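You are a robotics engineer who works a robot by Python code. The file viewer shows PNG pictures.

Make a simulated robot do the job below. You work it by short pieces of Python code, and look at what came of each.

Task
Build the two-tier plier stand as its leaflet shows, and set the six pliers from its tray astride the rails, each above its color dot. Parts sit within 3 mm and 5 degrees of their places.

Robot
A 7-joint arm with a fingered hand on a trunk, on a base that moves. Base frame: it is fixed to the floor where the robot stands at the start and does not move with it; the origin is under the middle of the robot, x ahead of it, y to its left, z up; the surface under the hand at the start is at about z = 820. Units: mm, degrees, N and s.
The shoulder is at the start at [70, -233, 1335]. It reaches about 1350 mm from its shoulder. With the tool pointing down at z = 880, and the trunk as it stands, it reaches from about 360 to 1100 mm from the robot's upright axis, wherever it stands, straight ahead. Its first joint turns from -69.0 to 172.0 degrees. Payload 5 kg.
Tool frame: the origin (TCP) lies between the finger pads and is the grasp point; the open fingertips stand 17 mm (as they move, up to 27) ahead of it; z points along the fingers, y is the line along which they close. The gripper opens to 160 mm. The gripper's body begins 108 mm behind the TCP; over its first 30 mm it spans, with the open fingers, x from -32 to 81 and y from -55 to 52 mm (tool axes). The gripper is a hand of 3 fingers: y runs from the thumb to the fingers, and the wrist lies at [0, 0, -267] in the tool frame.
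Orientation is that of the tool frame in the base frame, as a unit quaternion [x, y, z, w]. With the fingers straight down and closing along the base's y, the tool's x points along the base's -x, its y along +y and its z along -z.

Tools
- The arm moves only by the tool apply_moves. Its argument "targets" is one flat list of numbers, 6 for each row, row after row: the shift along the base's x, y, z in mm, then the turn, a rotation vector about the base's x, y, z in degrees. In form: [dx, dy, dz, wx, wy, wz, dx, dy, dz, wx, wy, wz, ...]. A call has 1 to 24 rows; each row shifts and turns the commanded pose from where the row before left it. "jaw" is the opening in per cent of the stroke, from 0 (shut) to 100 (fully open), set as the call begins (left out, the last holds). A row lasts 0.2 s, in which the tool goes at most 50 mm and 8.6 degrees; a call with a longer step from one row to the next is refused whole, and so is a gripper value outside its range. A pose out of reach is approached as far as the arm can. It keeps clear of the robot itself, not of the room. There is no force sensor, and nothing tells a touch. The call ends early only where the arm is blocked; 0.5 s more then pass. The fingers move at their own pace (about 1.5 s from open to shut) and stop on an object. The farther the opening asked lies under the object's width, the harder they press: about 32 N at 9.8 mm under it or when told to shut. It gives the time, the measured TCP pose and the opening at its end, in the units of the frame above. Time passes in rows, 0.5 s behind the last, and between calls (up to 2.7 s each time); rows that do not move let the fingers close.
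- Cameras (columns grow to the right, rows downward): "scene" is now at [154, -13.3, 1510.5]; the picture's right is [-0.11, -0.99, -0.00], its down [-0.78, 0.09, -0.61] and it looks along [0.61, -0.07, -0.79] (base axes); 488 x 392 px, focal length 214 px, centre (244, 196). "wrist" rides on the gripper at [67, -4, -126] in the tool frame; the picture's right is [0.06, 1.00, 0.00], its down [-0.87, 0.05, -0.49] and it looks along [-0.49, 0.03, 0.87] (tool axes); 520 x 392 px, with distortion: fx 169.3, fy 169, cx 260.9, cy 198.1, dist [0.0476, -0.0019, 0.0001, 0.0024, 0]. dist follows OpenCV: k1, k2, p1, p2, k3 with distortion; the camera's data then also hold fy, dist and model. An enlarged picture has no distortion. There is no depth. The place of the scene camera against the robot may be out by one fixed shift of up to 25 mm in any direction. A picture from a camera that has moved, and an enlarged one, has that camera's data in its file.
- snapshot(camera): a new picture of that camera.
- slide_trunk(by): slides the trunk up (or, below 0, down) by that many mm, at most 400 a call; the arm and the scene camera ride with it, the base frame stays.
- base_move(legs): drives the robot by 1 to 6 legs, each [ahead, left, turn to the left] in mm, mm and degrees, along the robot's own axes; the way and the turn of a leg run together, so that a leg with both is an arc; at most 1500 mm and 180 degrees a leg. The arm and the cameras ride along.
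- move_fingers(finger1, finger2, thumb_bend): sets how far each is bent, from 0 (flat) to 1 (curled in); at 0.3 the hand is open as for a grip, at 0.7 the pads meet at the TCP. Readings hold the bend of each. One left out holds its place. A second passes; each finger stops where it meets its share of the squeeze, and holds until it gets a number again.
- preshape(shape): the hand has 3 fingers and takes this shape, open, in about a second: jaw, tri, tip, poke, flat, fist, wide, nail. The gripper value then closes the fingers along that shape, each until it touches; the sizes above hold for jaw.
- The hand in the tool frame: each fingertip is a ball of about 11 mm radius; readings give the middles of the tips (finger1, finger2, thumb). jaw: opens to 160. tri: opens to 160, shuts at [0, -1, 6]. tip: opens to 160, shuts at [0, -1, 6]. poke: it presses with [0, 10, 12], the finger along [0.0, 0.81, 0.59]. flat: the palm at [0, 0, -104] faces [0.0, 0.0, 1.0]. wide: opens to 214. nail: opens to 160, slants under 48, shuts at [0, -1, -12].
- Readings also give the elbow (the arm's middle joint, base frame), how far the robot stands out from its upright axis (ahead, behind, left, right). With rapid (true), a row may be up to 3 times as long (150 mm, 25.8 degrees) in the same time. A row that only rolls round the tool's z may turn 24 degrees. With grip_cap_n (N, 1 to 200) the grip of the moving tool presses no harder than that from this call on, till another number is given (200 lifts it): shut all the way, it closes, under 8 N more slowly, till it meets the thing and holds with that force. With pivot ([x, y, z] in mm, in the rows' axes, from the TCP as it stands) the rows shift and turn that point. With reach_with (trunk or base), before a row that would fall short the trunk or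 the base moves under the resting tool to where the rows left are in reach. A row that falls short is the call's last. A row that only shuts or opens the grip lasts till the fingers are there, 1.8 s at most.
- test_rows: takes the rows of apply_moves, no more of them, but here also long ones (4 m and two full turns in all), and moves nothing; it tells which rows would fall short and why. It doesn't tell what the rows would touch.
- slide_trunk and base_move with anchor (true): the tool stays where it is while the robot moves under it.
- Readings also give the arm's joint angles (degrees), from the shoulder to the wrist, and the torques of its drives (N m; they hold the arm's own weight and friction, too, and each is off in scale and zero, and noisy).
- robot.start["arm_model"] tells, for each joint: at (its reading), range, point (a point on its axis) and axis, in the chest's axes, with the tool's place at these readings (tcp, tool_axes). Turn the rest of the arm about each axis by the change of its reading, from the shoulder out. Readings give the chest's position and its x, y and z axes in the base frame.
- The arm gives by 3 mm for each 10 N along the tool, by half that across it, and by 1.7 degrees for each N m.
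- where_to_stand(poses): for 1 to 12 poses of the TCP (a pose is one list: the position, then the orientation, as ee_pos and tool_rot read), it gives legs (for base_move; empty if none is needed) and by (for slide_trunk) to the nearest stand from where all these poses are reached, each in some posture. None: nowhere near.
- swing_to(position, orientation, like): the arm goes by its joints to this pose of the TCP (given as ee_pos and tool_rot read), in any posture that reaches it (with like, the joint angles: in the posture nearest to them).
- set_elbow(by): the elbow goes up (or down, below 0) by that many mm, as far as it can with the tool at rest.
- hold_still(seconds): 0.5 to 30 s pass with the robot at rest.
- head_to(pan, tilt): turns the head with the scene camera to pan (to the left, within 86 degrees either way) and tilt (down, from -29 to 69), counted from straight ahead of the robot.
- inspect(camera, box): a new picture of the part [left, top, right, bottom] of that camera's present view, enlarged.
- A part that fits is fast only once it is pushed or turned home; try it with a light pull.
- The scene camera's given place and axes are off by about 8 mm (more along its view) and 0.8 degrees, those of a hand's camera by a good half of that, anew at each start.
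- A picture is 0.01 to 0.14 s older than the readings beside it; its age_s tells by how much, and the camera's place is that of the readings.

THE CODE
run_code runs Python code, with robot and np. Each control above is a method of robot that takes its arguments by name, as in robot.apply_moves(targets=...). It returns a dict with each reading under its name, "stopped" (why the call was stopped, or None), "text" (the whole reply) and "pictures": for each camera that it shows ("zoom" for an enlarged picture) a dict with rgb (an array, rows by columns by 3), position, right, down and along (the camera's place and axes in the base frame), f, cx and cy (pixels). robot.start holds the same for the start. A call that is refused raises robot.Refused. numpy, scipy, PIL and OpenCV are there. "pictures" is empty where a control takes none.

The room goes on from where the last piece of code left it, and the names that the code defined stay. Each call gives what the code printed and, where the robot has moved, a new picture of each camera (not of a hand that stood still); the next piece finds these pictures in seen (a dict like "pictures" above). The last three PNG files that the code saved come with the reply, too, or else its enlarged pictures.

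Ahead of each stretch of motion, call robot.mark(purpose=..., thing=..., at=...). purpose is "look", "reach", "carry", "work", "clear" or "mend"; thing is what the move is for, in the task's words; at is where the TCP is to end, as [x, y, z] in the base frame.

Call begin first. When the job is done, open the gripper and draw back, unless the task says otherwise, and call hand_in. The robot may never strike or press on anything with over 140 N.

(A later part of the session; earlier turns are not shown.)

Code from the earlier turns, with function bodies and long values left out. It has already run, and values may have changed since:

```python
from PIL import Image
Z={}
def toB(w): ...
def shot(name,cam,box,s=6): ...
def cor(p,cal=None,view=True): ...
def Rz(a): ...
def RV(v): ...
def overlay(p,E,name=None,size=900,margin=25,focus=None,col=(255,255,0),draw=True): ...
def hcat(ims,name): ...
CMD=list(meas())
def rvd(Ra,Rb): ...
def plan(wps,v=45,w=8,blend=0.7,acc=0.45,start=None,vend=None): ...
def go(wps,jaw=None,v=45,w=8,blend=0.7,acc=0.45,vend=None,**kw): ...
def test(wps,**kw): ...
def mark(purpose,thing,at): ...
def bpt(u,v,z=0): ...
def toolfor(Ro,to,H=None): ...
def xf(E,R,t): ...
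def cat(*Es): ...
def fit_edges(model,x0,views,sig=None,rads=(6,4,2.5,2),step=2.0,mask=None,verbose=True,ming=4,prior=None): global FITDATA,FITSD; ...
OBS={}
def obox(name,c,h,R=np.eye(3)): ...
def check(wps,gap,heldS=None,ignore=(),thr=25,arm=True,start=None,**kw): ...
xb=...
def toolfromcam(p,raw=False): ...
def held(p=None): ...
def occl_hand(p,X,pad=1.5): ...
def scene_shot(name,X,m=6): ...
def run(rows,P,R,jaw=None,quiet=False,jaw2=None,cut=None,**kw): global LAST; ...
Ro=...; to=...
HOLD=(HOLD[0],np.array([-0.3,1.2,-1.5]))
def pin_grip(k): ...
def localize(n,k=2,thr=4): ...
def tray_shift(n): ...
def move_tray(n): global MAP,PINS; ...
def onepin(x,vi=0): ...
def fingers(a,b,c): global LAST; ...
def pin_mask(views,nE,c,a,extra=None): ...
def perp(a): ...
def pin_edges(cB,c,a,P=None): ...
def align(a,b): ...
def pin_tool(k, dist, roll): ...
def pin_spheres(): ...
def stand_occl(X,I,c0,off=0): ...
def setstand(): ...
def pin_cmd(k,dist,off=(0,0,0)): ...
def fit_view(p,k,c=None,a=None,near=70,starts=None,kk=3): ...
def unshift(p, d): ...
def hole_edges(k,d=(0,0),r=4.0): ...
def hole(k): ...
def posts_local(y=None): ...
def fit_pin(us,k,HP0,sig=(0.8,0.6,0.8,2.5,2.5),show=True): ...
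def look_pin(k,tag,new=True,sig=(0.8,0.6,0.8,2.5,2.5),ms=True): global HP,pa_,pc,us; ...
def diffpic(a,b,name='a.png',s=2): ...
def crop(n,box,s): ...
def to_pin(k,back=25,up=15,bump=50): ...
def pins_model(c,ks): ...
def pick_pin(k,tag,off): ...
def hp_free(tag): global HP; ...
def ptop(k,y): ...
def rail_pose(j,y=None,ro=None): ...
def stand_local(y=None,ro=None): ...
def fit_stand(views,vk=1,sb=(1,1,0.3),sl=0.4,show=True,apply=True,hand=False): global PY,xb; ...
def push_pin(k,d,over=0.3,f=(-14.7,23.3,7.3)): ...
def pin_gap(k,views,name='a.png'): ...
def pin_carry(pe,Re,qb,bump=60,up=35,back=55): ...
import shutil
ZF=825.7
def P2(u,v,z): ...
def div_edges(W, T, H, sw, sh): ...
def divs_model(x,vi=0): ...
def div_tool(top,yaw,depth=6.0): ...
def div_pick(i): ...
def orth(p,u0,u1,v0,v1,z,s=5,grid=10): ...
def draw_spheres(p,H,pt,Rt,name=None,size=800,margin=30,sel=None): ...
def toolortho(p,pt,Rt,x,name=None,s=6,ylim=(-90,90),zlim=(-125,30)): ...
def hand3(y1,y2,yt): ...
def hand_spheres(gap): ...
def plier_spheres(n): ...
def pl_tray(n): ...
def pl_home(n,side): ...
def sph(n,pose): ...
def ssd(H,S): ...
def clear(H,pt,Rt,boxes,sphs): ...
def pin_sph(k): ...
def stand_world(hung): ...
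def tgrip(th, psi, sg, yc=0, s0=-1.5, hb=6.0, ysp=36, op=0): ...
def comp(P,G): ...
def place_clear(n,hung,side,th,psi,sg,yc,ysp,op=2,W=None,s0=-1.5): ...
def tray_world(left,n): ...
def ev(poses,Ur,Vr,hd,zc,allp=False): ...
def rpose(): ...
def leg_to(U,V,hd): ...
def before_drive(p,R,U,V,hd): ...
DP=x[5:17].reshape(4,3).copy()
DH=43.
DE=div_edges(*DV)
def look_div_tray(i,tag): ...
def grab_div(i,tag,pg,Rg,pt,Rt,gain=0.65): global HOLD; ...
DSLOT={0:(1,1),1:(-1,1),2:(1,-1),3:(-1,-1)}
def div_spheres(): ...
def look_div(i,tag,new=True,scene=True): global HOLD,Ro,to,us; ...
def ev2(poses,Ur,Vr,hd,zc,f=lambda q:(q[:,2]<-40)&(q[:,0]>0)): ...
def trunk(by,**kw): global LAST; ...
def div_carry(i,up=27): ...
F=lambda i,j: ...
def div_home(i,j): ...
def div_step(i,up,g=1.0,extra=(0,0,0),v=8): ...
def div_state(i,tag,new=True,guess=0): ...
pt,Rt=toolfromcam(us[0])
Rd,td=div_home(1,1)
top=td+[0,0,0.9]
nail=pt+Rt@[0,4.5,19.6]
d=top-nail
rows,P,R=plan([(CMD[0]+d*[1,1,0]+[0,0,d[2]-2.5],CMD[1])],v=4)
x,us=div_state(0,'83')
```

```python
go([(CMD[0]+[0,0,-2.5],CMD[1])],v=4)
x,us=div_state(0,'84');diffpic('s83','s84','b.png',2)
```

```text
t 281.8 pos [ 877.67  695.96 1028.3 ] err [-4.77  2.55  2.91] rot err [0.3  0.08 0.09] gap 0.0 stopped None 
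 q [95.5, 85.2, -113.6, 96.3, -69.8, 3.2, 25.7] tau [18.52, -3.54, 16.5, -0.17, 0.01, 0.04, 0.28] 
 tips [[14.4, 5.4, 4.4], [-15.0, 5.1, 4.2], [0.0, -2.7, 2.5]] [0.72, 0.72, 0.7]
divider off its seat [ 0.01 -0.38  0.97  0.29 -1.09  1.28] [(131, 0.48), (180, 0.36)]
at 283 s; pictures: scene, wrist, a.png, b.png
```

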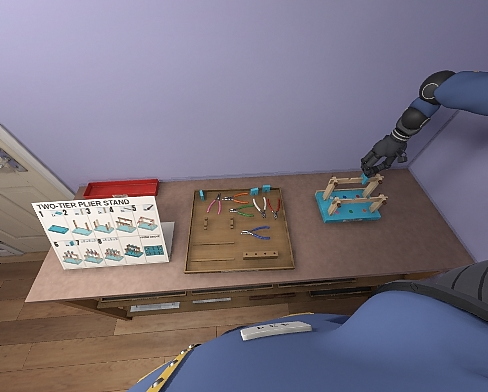

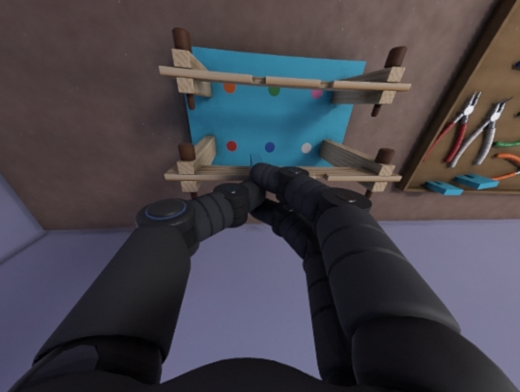

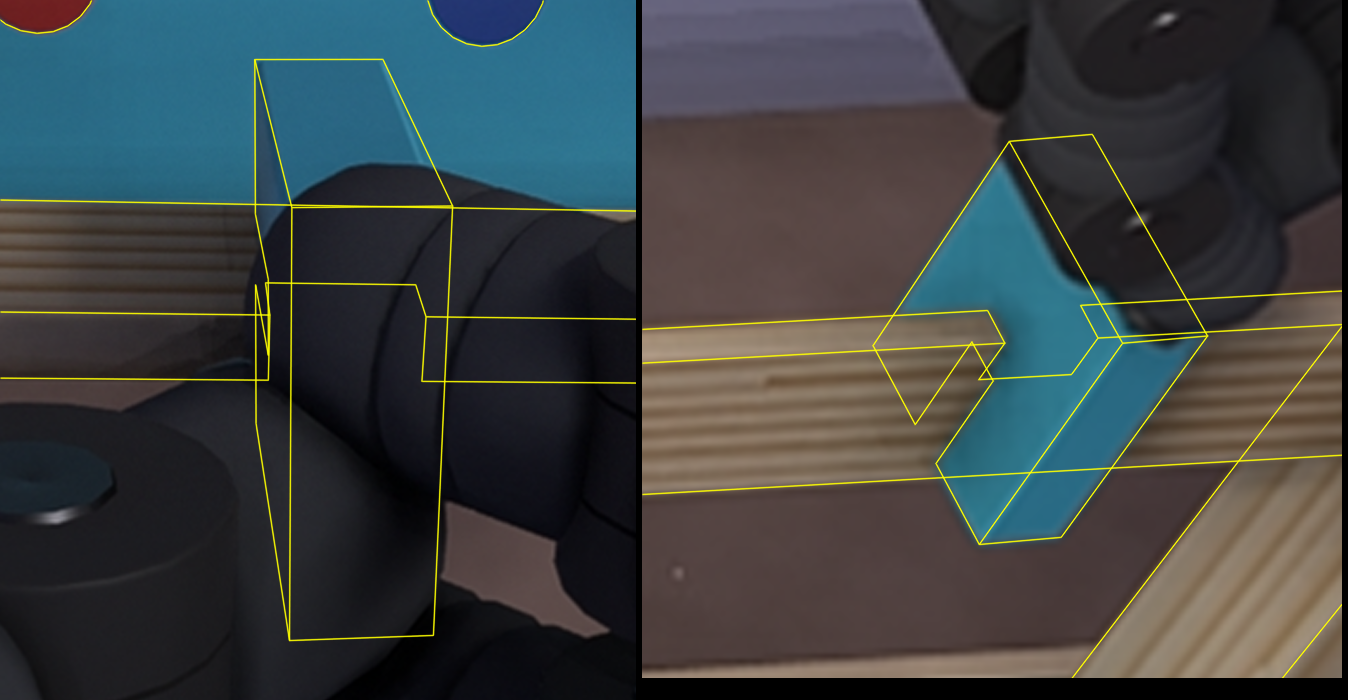

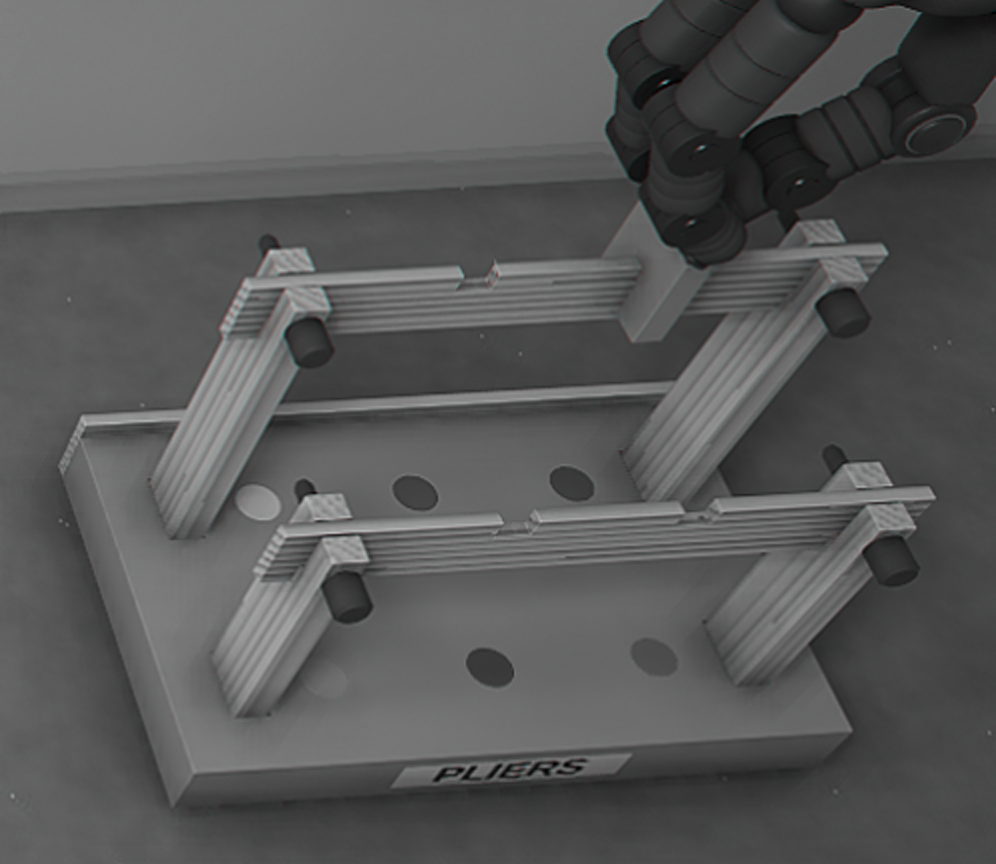

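```python
def div_home(i,j):
    c,R=rail_pose(j);Rb=Rz(xb[3]);return Rb@R,bpt(*(c+R@[i*33.3,0,18.1]))
def to_div(i):
    pd_,Rd_=div_pick(i);p0=CMD[0];W=[(p0+[-3,0,28],CMD[1])];zt=max(1050,p0[2]+35)
    for t in(0.2,0.5,0.8): W.append((np.r_[p0[:2]*(1-t)+pd_[:2]*t,zt-max(0,t-0.3)**2*330],RV(rvd(Rd_,CMD[1])*min(1,t/0.85))@CMD[1]))
    return W+[(pd_+[6,0,55],Rd_),(pd_+[1.5,0,16],Rd_)]
W=to_div(1);check(W,24,thr=40,vend=0.25);t=test(W)
if 'every row' in t['text']:
    mark('reach','divider',div_pick(1)[0]);go(W,jaw=24/1.6,vend=0.25);pg,Rg,pt,Rt=look_div_tray(1,'85');print(pg,pt,rvd(Rg,Rt))
```

```text
21 rows; nearest (mm,row,part): {'sdiv11': (7.4, 0.25, 2), 'div2': (8.9, 21, 1), 'srail1': (16.3, 0.25, 43), 'tL': (28.6, 21, 42), 'post11': (28.8, 0.25, 43), 'spin3': (30.4, 0.25, 43), 'tB': (36.6, 21, 43), 'trayfloor': (38.7, 21, 43)}
20 rows: every row is in reach
fingertips at the last pose, as now bent (base frame): [[690.0, 272.0, 879.0], [711.0, 294.0, 880.0], [706.0, 277.0, 882.0]]
t 289.7 pos [137.03 746.17 885.3 ] err [-2.76  2.52  0.99] rot err [-0.14  0.24  0.27] gap 23.1 stopped None 
 q [80.2, 18.9, -110.6, 80.1, -60.9, -3.3, 62.1] tau [58.04, 1.38, 15.33, 2.31, 0.59, 0.0, 0.15] 
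 tips [[14.5, 21.7, 6.3], [-15.2, 22.0, 5.4], [0.3, -24.1, 4.8]] [0.64, 0.64, 0.64]
localize w85 2 specks [0.03 1.04 0.58] [ 0.05 -0.1  -0.01] med px 0.03
divider [-0.14  0.18  0.34 -0.29] tool [-2.49  3.68  0.9 ] meas [-2.76  2.52  0.99]
[138.14 743.82 868.31] [137.29 747.32 885.21] [-0.01 -0.12  0.06]
at 290 s; pictures: scene, wrist, a.png
```

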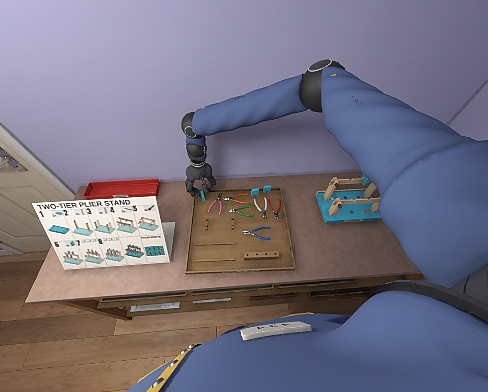

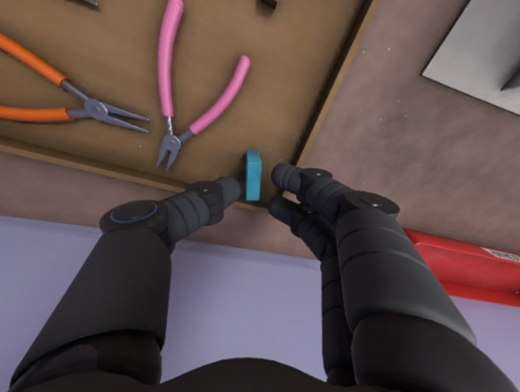

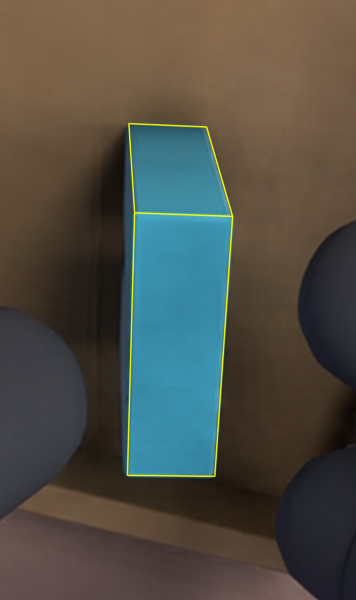

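```python
shot('w85p','wrist',[0,0,270,200],s=5)
grab_div(1,'86',pg,Rg,pt,Rt,gain=0.9)
Image.fromarray(Z['w85p']['rgb']).save('b.png')
```

```text
t 290.8 pos [136.62 743.24 866.5 ] err [-3.77  2.73 -1.18] rot err [-0.14  0.36  0.1 ] gap 23.1 stopped None 
 q [78.9, 18.5, -110.8, 79.2, -60.0, -4.0, 61.5] tau [58.05, -0.39, 16.49, 3.28, 0.36, 0.2, -0.2] 
 tips [[14.5, 21.7, 6.3], [-15.2, 22.0, 5.4], [0.3, -24.1, 4.8]] [0.64, 0.64, 0.64]
t 292.9 pos [135.86 743.36 866.4 ] err [-4.52  2.85 -1.28] rot err [-0.12  0.47  0.1 ] gap 9.0 stopped None 
 q [78.9, 18.6, -110.8, 79.4, -60.0, -4.1, 61.6] tau [56.6, 0.64, 16.32, 2.76, 0.49, 0.04, 0.15] 
 tips [[14.7, 15.2, 5.8], [-15.0, 15.0, 6.2], [-0.4, -14.5, 4.5]] [0.68, 0.68, 0.68]
t 294.0 pos [138.33 742.4  895.8 ] err [-2.05  1.89 -1.88] rot err [ 0.03 -0.02  0.1 ] gap 9.9 stopped None 
 q [80.6, 19.4, -109.7, 81.5, -62.3, -3.7, 62.8] tau [56.63, -0.57, 17.31, 2.02, 0.51, 0.15, -0.11] 
 tips [[15.8, 16.0, 5.6], [-14.7, 15.5, 5.9], [0.9, -16.8, 4.6]] [0.68, 0.68, 0.68]
localize w86 4 specks [ 0.64  0.34 -0.02] [ 0.01 -0.02 -0.06] med px 0.06
localize s86 12 specks [ 0.94  2.86 -0.15] [ 0.   -0.03 -0.01] med px 0.10
[-1.63 -0.75  1.54  0.66 -1.62 -0.14  0.12 -0.01  0.12] [0.04 0.07 0.15 0.08 0.06 0.07] [(281, 0.39), (208, 0.23)] 
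HOLD [ 0.53  1.96 -1.79]
at 294 s; pictures: scene, wrist, a.png, b.png
```

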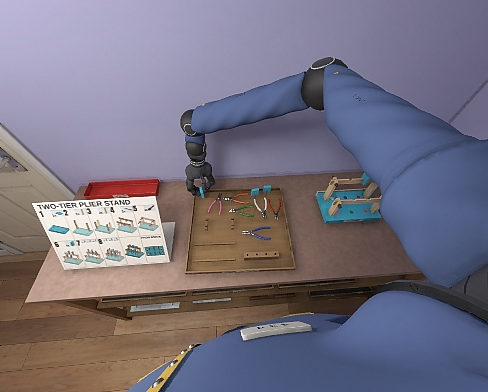

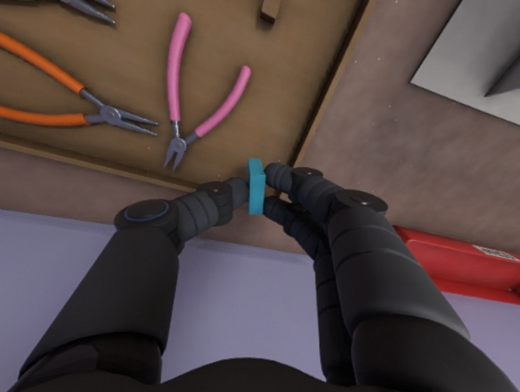

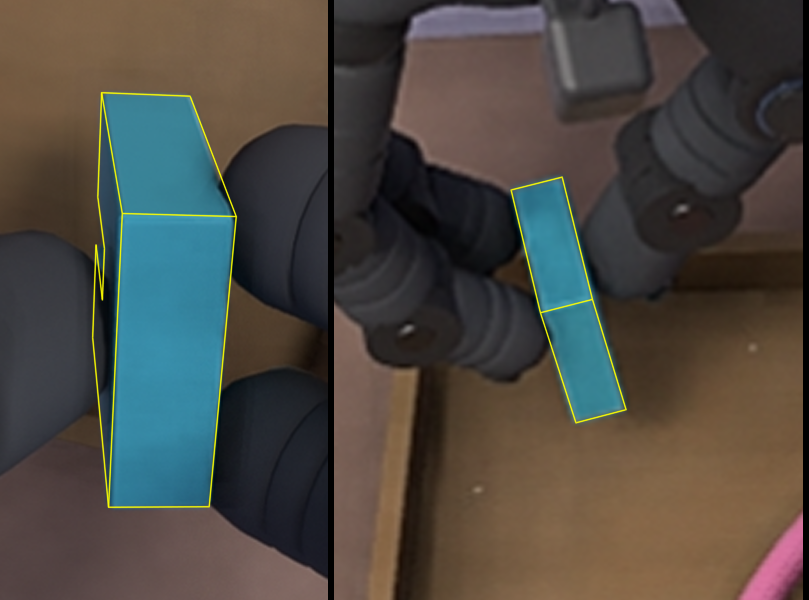

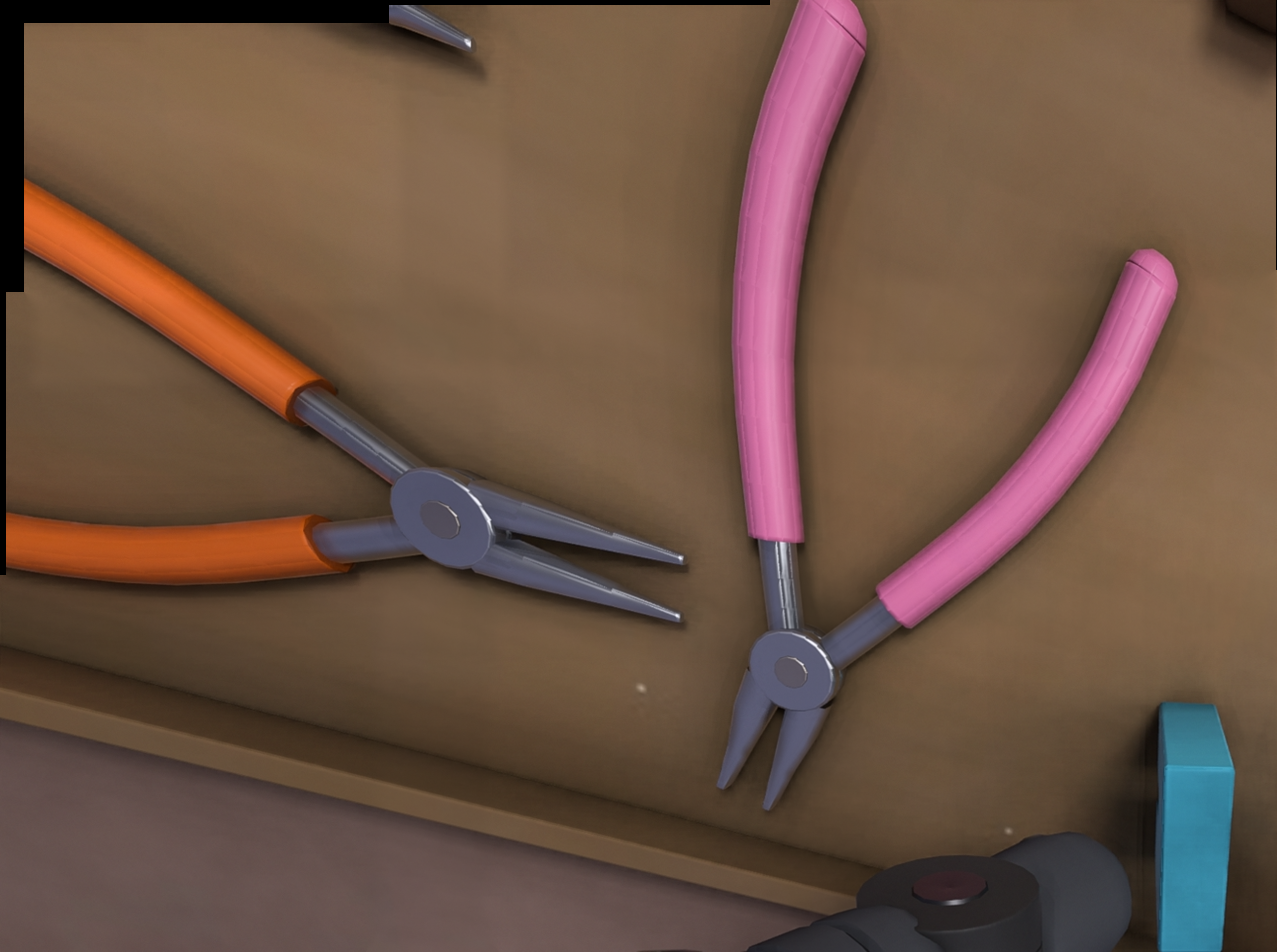

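```python
def div_carry(i,up=29,off=(2.6,-3.0,-1.0)):
    Rd,td=div_home(*DSLOT[i]);pe,Re=toolfor(Rd,td+[0,0,up]);pe=pe+off;p0=CMD[0];zt=max(pe[2]+26,1062 if DSLOT[i][1]>0 else 1035)
    W=[(p0+[5,0,60],CMD[1])]
    for t in(0.3,0.6,0.85): W.append((np.r_[p0[:2]*(1-t)+pe[:2]*t,zt-(1-t)**2*80],RV(rvd(Re,CMD[1])*min(1,t/0.85))@CMD[1]))
    return W+[(pe+[-4,0,20],Re),(pe,Re)]
W=div_carry(1);check(W,10,heldS=div_spheres(),thr=40,vend=0.2);t=test(W)
if 'every row' in t['text']:
    go(W,vend=0.2);look_div(1,'87')
```

```text
20 rows; nearest (mm,row,part): {'srail1': (0.6, 20, 99), 'post-11': (23.0, 16, 99), 'spin2': (25.3, 16, 99), 'tB': (32.1, 0.25, 99), 'sdiv11': (32.4, 20, 3), 'trayfloor': (33.5, 0.25, 99), 'bench': (39.1, 0.25, 99)}
19 rows: every row is in reach
fingertips at the last pose, as now bent (base frame): [[996.0, -311.0, 1032.0], [1021.0, -295.0, 1032.0], [1026.0, -330.0, 1030.0]]
t 299.1 pos [ 807.55  694.14 1036.5 ] err [-3.84  1.25 -0.75] rot err [ 0.1  -0.16  0.14] gap 9.9 stopped None 
 q [87.5, 83.1, -104.2, 102.0, -70.3, 1.1, 31.6] tau [24.87, 2.7, 18.17, 1.68, 0.34, 0.08, 0.09] 
 tips [[14.8, 14.2, 5.8], [-14.7, 15.3, 5.7], [-0.3, -15.5, 4.1]] [0.68, 0.68, 0.68]
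wrist [-0.68 -2.19 -0.47 -0.08 -0.07 -0.09] 1374 0.48
scene [-1.14 -3.7  -0.64 -0.01  0.02 -0.03] 2461 0.22
[-0.14  0.36  0.13  0.19  0.81 -0.36] [0.02 0.04 0.06 0.11 0.05 0.06] [(270, 0.55), (190, 0.27)]
bottom [-0.36  0.7  28.63] top [ 0.16  0.5  28.62] rot [ 0.25  0.7  -0.07]
at 299 s; pictures: scene, wrist, a.png
```

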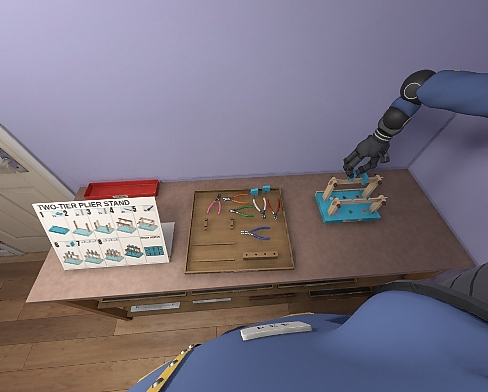

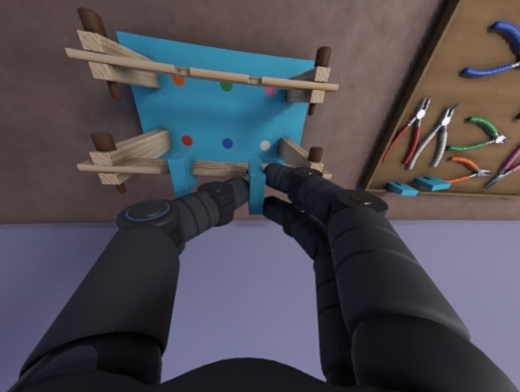

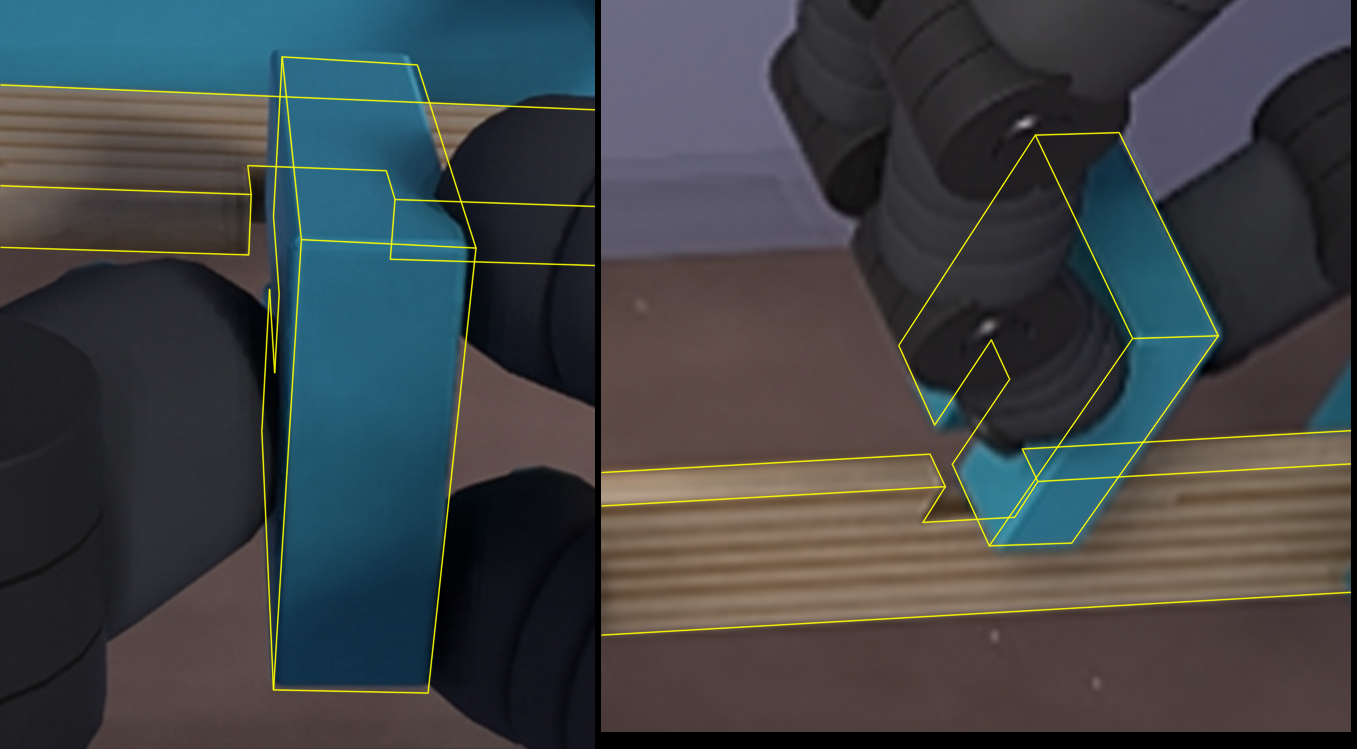

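```python
def refit_div(i):
    global HOLD,Ro,to
    SL=xf(stand_local(),Rz(xb[3]),xb[:3]);Rd,td=div_home(*DSLOT[i]);M=lambda x,vi:xf(DE,RV(x[3:6])@Ro,to+x[:3])
    def mask(vi,X,uv,I): return ~(occl_hand(us[vi],X)|stand_occl(X,np.full(len(X),-1),toB(us[vi]['position']),0))
    best=None
    for s in[(0,0,0),(.8,0,0),(-.8,0,0),(0,-.6,0),(.8,-.6,0),(-.8,-.6,0),(0,0,1.2),(0,0,-1.2)]:
        x=fit_edges(M,np.r_[s[0],s[1],0,0,s[2],0],us,sig=[1,1,1,1.5,1.5,1.5],rads=(4,3,2,2),ming=2.5,step=0.8,mask=mask,verbose=False)
        sc=sum((d[4]*np.exp(-(e/0.8)**2)).sum() for d,e in zip(*FITDATA) if d is not None)
        if best is None or sc>best[0]: best=(sc,x,[(len(e),round(float(np.median(abs(e))),2)) for e in FITDATA[1]])
    x=best[1];print(best);E=M(x,0);Ro,to=RV(x[3:6])@Ro,to+x[:3];pt,Rt=toolfromcam(us[0]);HOLD=(Rt.T@Ro,Rt.T@(to-pt))
    print('bottom',Rd.T@(to-Ro[:,2]*43-(td-Rd[:,2]*43)),'top',Rd.T@(to-td),'rot',rvd(Ro,Rd))
    hcat([overlay(v,cat(E,SL),None,750,focus=np.r_[E[:,0],[td+[25,0,-45],td+[-25,0,-45]]],margin=25) for v in us],'a.png')
refit_div(1)
```

```text
(np.float64(291.94848454503955), array([-0.  ,  0.  , -0.  ,  0.  , -0.  , -0.01]), [(272, 0.53), (191, 0.28)])
bottom [-0.36  0.71 28.62] top [ 0.15  0.51 28.62] rot [ 0.25  0.7  -0.08]
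at 299 s; pictures: a.png
```

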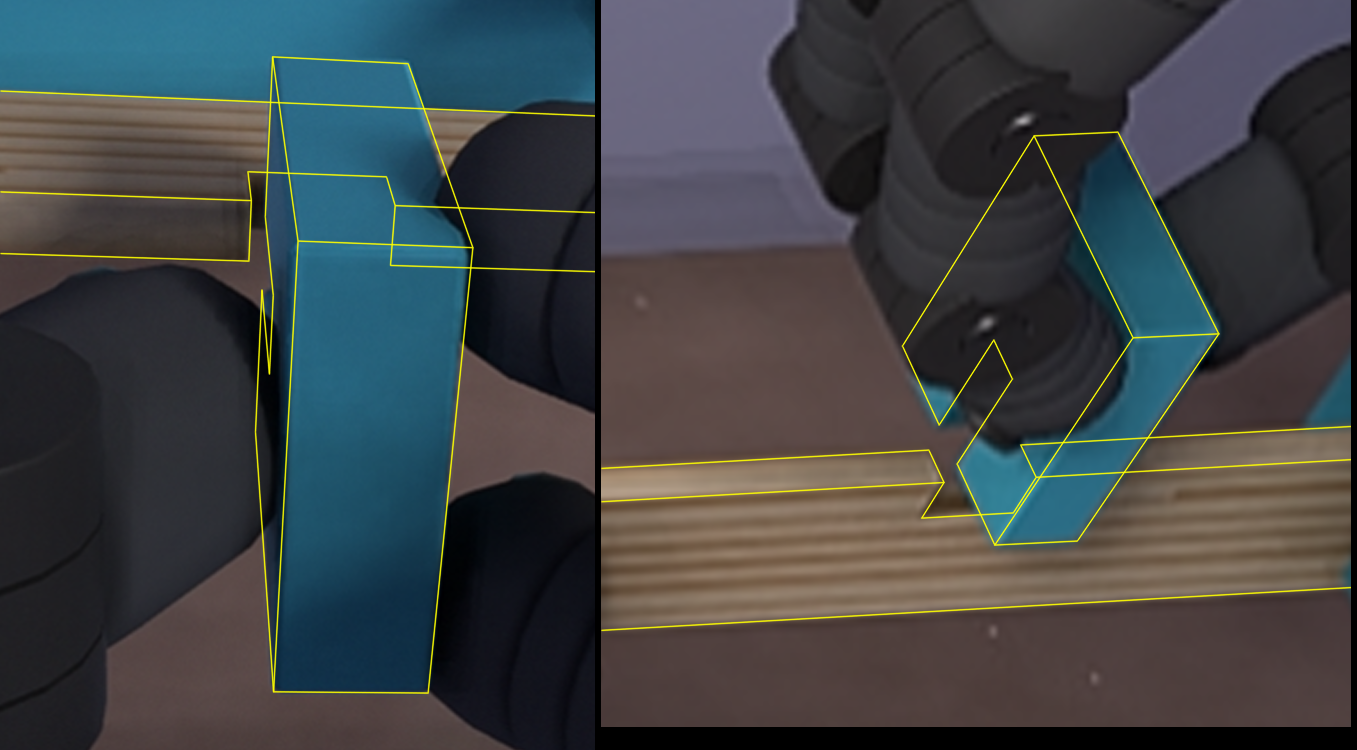

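```python
def look_div(i,tag,new=True):
    global HOLD,Ro,to,us
    SL=xf(stand_local(),Rz(xb[3]),xb[:3]);Rd,td=div_home(*DSLOT[i])
    if new: shot('w'+tag,'wrist',[120,70,400,330],s=5);scene_shot('s'+tag,np.r_[SL[:,0],[td+[0,0,70]]])
    vs=[cor(Z['w'+tag]),cor(Z['s'+tag])];Ro,to=held(vs[0]);obox('sdivheld',to-Ro[:,2]*21.5,[6.5,18.5,22],Ro);us=[]
    for p in vs:
        b=fit_view(p,2+(DSLOT[i][0]>0) if DSLOT[i][1]>0 else int(DSLOT[i][0]>0),kk=3 if p['cam']=='wrist' else 5);us.append(unshift(p,b[1]));print(p['cam'],b[1],b[2],round(float(b[3]),2))
    OBS.pop('sdivheld');Ro,to=held(us[0]);refit_div(i)
mark('work','divider',CMD[0]-[0,0,23])
div_step(1,13,0.9,v=6);look_div(1,'88')
```

```text
t 300.5 pos [ 807.9  696.4 1020.6] err [-3.34  3.82 -1.09] rot err [ 0.12  0.13 -0.04] gap 9.9 stopped None 
 q [86.0, 82.4, -104.6, 101.3, -68.9, 0.5, 31.5] tau [24.56, 2.99, 18.97, 0.45, 0.42, 0.06, 0.1] 
 tips [[14.8, 14.2, 5.8], [-14.7, 15.3, 5.7], [-0.3, -15.5, 4.1]] [0.68, 0.68, 0.68]
wrist [-0.28 -0.35 -0.13 -0.11  0.09 -0.13] 1218 0.44
scene [-1.62 -3.9   0.38 -0.03  0.01 -0.03] 2714 0.26
(np.float64(272.51855060722363), array([ 0.13, -0.25,  0.58, -0.12,  0.13,  0.28]), [(263, 0.5), (194, 0.42)])
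bottom [-0.5   0.79 12.49] top [-0.28  0.67 12.49] rot [0.15 0.28 0.15]
at 301 s; pictures: scene, wrist, a.png
```

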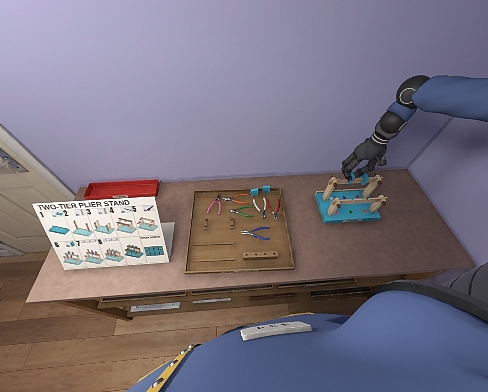

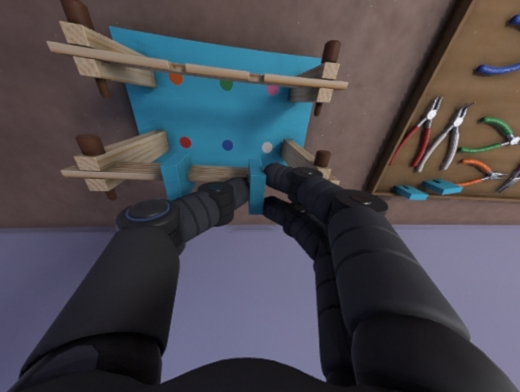

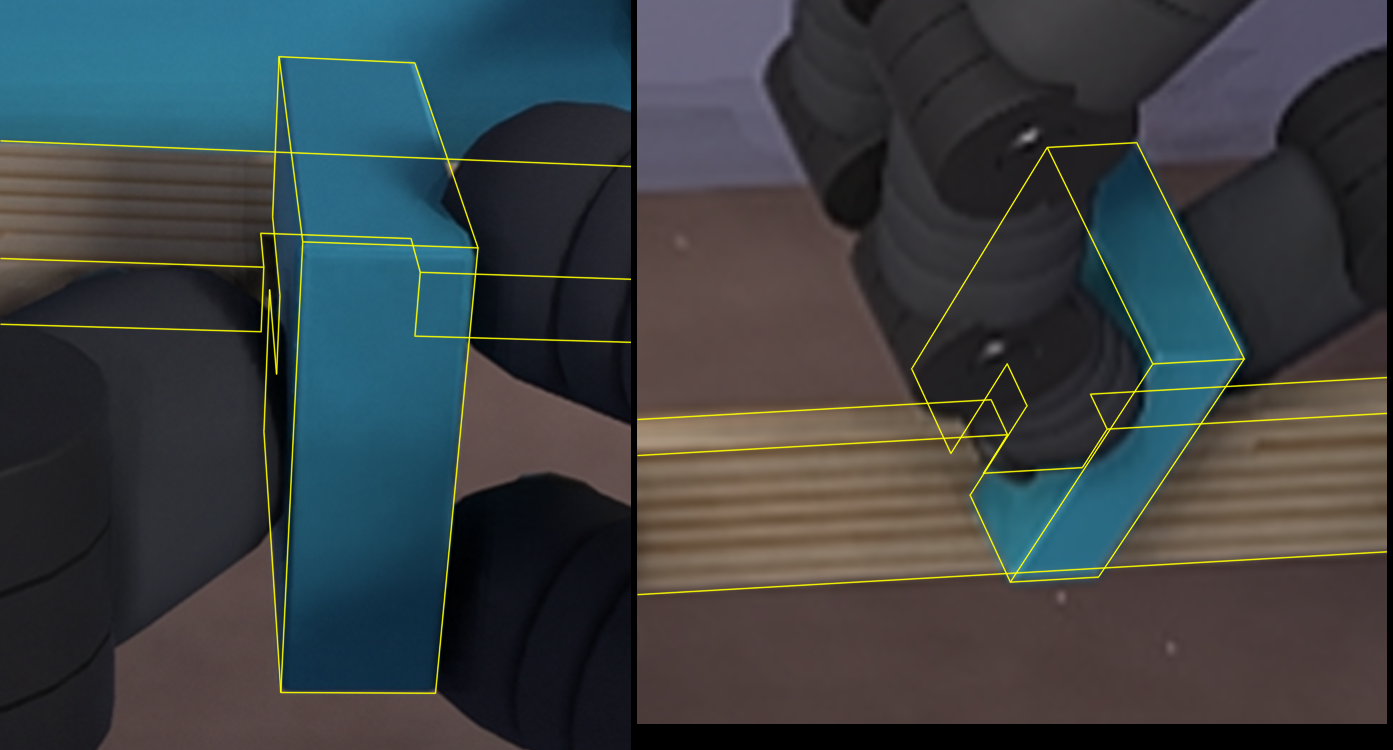

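```python
def div_finish(i,tag,up=5.2):
    div_step(i,up,1.0,v=5)
    mark('clear','divider',CMD[0]+[0,0,25])
    rows,P,R=plan([(CMD[0]+[0,0,26],CMD[1])],v=14);run(np.r_[np.zeros((1,6)),rows],np.r_[[CMD[0]],P],np.r_[[CMD[1]],R],jaw=24/1.6)
    return div_state(i,tag)
x,us=div_finish(1,'89')
```

```text
t 301.6 pos [ 807.47  694.78 1013.  ] err [-4.04  2.82 -1.43] rot err [ 0.15 -0.03  0.23] gap 9.9 stopped None 
 q [85.5, 82.0, -104.8, 101.1, -68.5, -0.1, 31.7] tau [26.14, 3.3, 17.89, 1.88, 0.37, 0.01, -0.02] 
 tips [[14.8, 14.2, 5.8], [-14.7, 15.3, 5.7], [-0.3, -15.5, 4.1]] [0.68, 0.68, 0.68]
t 303.9 pos [ 806.74  693.23 1038.5 ] err [-4.77  1.27 -1.93] rot err [0.29 0.05 0.12] gap 23.2 stopped None 
 q [86.8, 82.9, -103.1, 102.3, -71.4, 0.4, 32.2] tau [25.7, 2.05, 17.77, 1.03, 0.45, -0.1, 0.09] 
 tips [[15.0, 22.5, 6.8], [-15.3, 22.4, 6.4], [0.1, -24.3, 5.1]] [0.64, 0.64, 0.64]
divider off its seat [ 0.1   0.06 -0.21 -0.15 -0.37 -0.13] [(330, 0.3), (208, 0.51)]
at 304 s; pictures: scene, wrist, a.png
```

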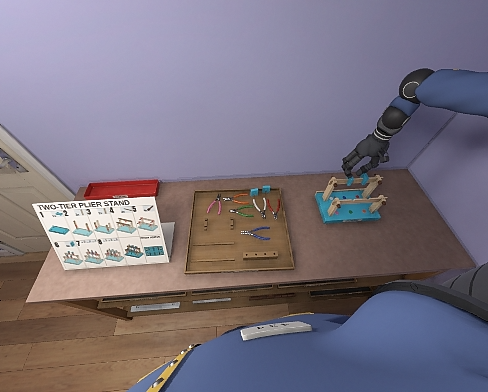

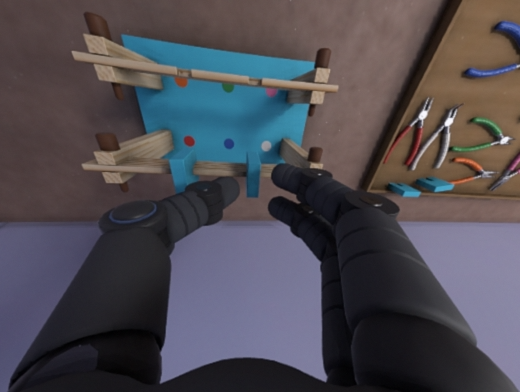

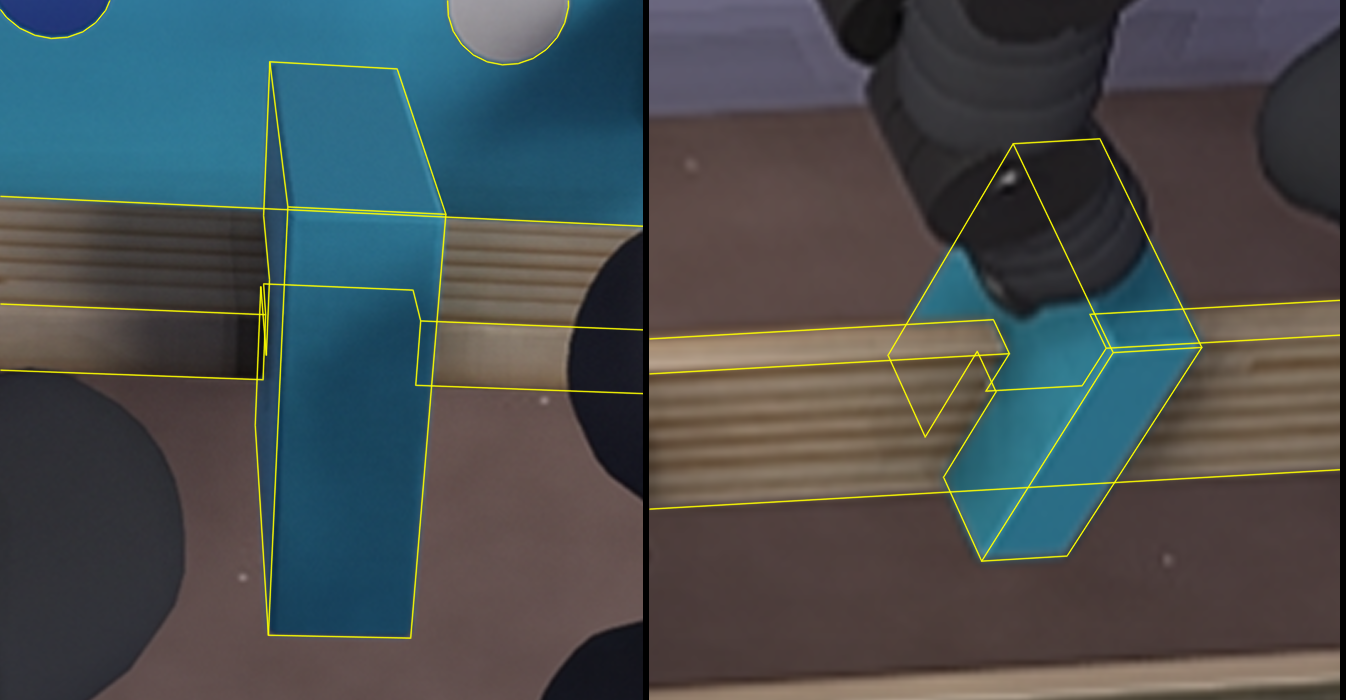

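```python
def div_pick(i): return div_tool([*DP[i,:2],ZF+DH],DP[i,2],depth=5.5)
def to_div(i):
    pd_,Rd_=div_pick(i);p0=CMD[0];zt=max(1040,p0[2]+15);W=[(p0+[-12,0,14],CMD[1])]
    for t in(0.25,0.5,0.8): W.append((np.r_[p0[:2]*(1-t)+pd_[:2]*t,zt-max(0,t-0.3)**2*330],RV(rvd(Rd_,CMD[1])*min(1,t/0.85))@CMD[1]))
    return W+[(pd_+[6,-2,55],Rd_),(pd_+[2,-2.5,16],Rd_)]
W=to_div(2);check(W,24,thr=40,vend=0.25);t=test(W)
if 'every row' in t['text']:
    mark('reach','divider',div_pick(2)[0]);go(W,vend=0.25);pg,Rg,pt,Rt=look_div_tray(2,'90');print(pg,pt,rvd(Rg,Rt))
```

```text
18 rows; nearest (mm,row,part): {'div3': (5.7, 18, 3), 'sdiv-11': (20.0, 0.25, 3), 'tB': (22.9, 18, 43), 'srail1': (29.5, 0.25, 43), 'div4': (31.2, 18, 1), 'sdiv11': (33.0, 0.25, 43), 'trayfloor': (39.2, 18, 43)}
17 rows: every row is in reach
fingertips at the last pose, as now bent (base frame): [[843.0, 36.0, 880.0], [822.0, 58.0, 880.0], [866.0, 79.0, 878.0]]
t 308.3 pos [397.86 753.34 884.6 ] err [-2.6   2.64 -0.21] rot err [-0.07  0.32  0.14] gap 23.2 stopped None 
 q [80.9, 39.3, -111.2, 89.9, -65.5, -3.6, -36.4] tau [50.9, 3.37, 17.47, 1.79, -0.02, -0.34, -0.09] 
 tips [[15.0, 22.5, 6.8], [-15.3, 22.4, 6.4], [0.1, -24.3, 5.1]] [0.64, 0.64, 0.64]
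localize w90 6 specks [-0.21 -0.3   1.09] [-0.06 -0.03  0.07] med px 0.09
divider [-0.45 -0.13 -0.16 -0.7 ] tool [-2.83  3.3  -0.88] meas [-2.6   2.64 -0.21]
[398.01 753.06 868.31] [397.63 753.99 883.93] [ 0.06 -0.32 -0.26]
at 308 s; pictures: scene, wrist, a.png
```

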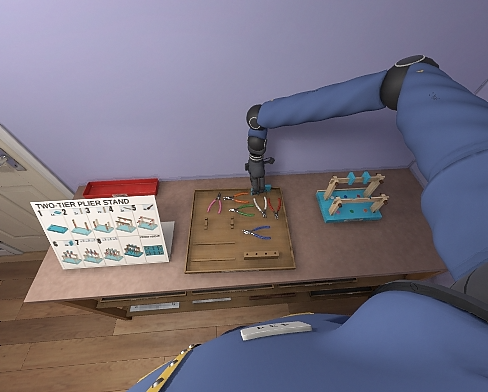

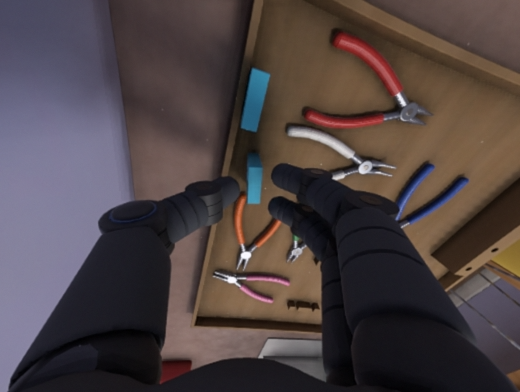

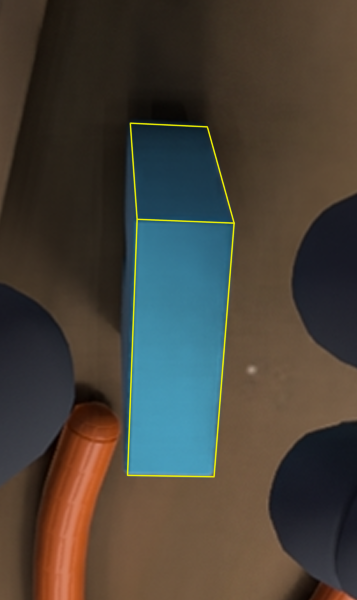

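```python
shot('w90p','wrist',[230,0,480,240],s=5)
grab_div(2,'91',pg+[0,0,0.3],Rg,pt,Rt,gain=1.0);shutil.copy('a.png','b.png')
def div_carry(i,up=29,off=(2.8,-3.4,-0.5)):
    Rd,td=div_home(*DSLOT[i]);pe,Re=toolfor(Rd,td+[0,0,up]);pe=pe+off;p0=CMD[0];zt=pe[2]+32
    W=[(p0+[8,-4,50],CMD[1])]
    for t in(0.3,0.55,0.8): W.append((np.r_[p0[0]*(1-t)+pe[0]*t,p0[1]+(pe[1]-p0[1])*min(1,t*1.45),zt-(1-t)**2*80],RV(rvd(Re,CMD[1])*min(1,t/0.8))@CMD[1]))
    return W+[(pe+[-4,0,22],Re),(pe,Re)]
W=div_carry(2);check(W,10,heldS=div_spheres(),thr=40,vend=0.2);t=test(W)
```

```text
t 309.4 pos [399.02 751.79 867.8 ] err [-1.82  2.02 -1.42] rot err [-0.21  0.16  0.32] gap 23.2 stopped None 
 q [79.9, 38.6, -111.5, 88.6, -65.0, -3.9, -36.9] tau [50.79, 2.66, 14.73, 1.37, 0.15, -0.05, -0.03] 
 tips [[15.0, 22.5, 6.8], [-15.3, 22.4, 6.4], [0.1, -24.3, 5.1]] [0.64, 0.64, 0.64]
t 310.7 pos [398.74 751.72 867.9 ] err [-2.1   1.96 -1.32] rot err [-0.21  0.16  0.32] gap 11.5 stopped None 
 q [79.9, 38.6, -111.5, 88.6, -64.9, -4.0, -36.9] tau [49.05, 3.93, 18.29, 2.31, 0.14, -0.2, -0.05] 
 tips [[15.1, 15.2, 5.6], [-15.5, 14.8, 5.2], [0.4, -15.1, 4.0]] [0.68, 0.68, 0.68]
t 311.7 pos [397.06 752.42 899.6 ] err [-3.79  2.66  0.38] rot err [-0.12  0.23  0.31] gap 11.1 stopped None 
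 q [81.7, 39.6, -110.5, 90.9, -67.1, -3.4, -35.7] tau [52.15, 1.83, 17.14, 1.62, 0.09, 0.15, -0.01] 
 tips [[15.1, 15.2, 5.6], [-15.5, 14.8, 5.2], [0.4, -15.1, 4.0]] [0.68, 0.68, 0.68]
localize w91 7 specks [ 0.46 -0.32  1.4 ] [-0.01  0.03 -0.02] med px 0.08
localize s91 17 specks [ 1.01  3.13 -0.8 ] [-0.01 -0.04  0.01] med px 0.09
[-0.8  -1.95  0.37  0.85 -0.49  0.32  0.45  0.06  0.25] [0.08 0.04 0.16 0.06 0.09 0.09] [(278, 0.31), (80, 0.38)] 
HOLD [-0.71  1.87 -0.32]
20 rows; nearest (mm,row,part): {'srail-1': (0.9, 20, 99), 'div4': (22.9, 0.5, 99), 'spin2': (23.7, 13.25, 99), 'post-1-1': (24.0, 13.25, 99), 'spin0': (26.7, 13.25, 99), 'tB': (31.1, 0.25, 99), 'trayfloor': (33.1, 0.25, 99), 'bench': (38.7, 0.25, 99), 'post-11': (39.0, 13.25, 99)}
18 rows: every row is in reach
fingertips at the last pose, as now bent (base frame): [[962.0, -414.0, 996.0], [987.0, -398.0, 997.0], [991.0, -431.0, 995.0]]
at 312 s; pictures: scene, wrist, a.png, b.png
```

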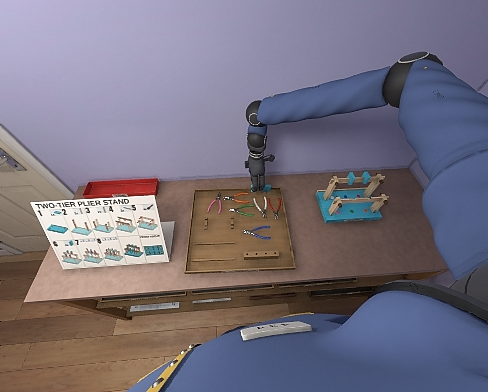

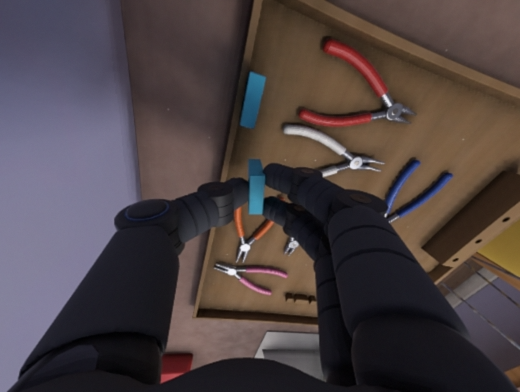

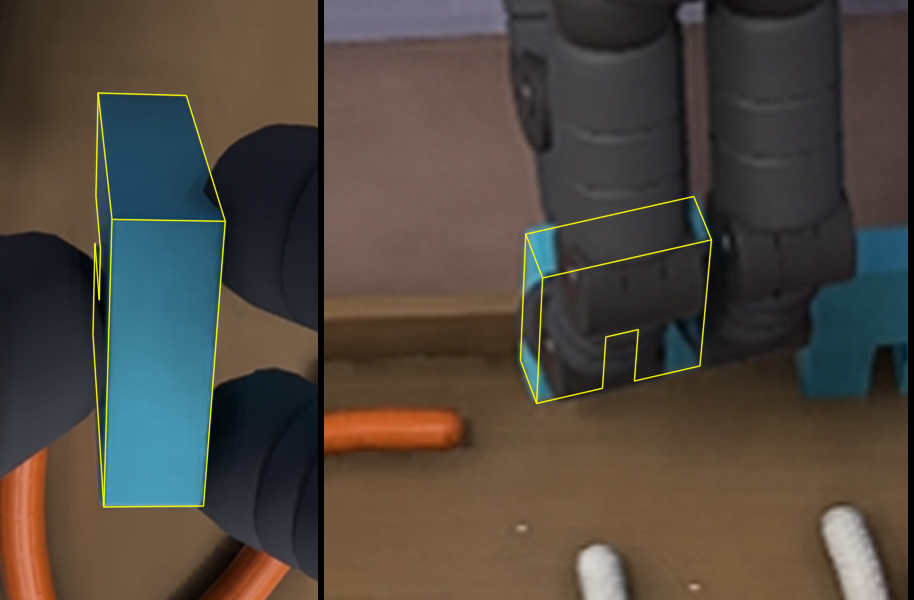

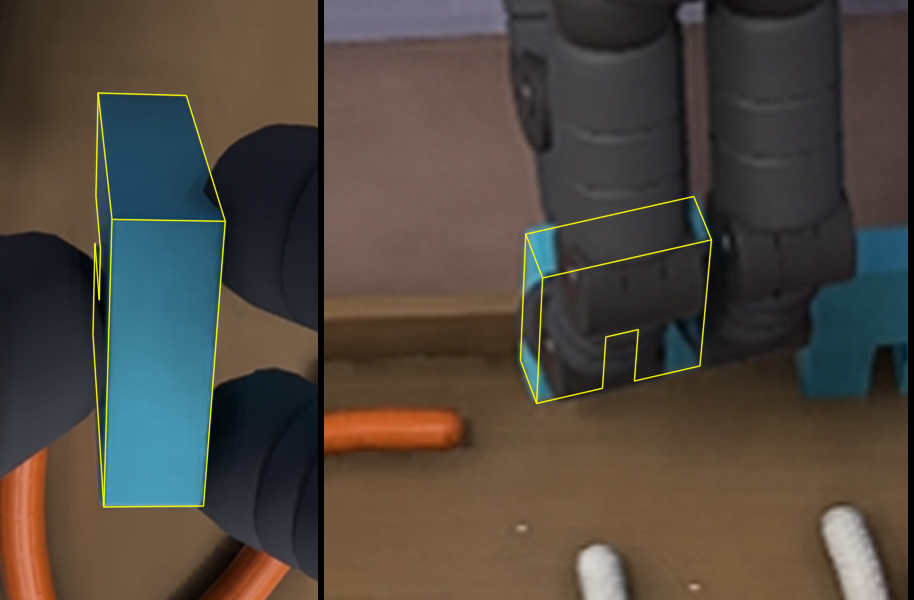

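```python
q=cor(Z['s91']);pt,Rt=toolfromcam(cor(Z['w91']))
F=[pt+Rt@v for v in([-32,30,-15],[32,30,-15],[-32,5,25],[32,5,25])]
im=overlay(q,[],None,1100,focus=F,margin=8,draw=False);Image.fromarray(np.clip((im/255.)**0.6*290,0,255).astype(np.uint8)).save('a.png');print(Rt.T@(toB(q['position'])-pt))
q=cor(Z['s86']);pt,Rt=toolfromcam(cor(Z['w86']))
F=[pt+Rt@v for v in([25,35,-5],[25,-35,-5],[-20,35,15],[20,-35,28])]
im=overlay(q,[],None,1100,focus=F,margin=8,draw=False);Image.fromarray(np.clip((im/255.)**0.6*290,0,255).astype(np.uint8)).save('b.png');print(Rt.T@(toB(q['position'])-pt))
```

```text
[-225.33  667.3  -749.22]
[ 647.84   63.18 -807.34]
at 312 s; pictures: a.png, b.png
```

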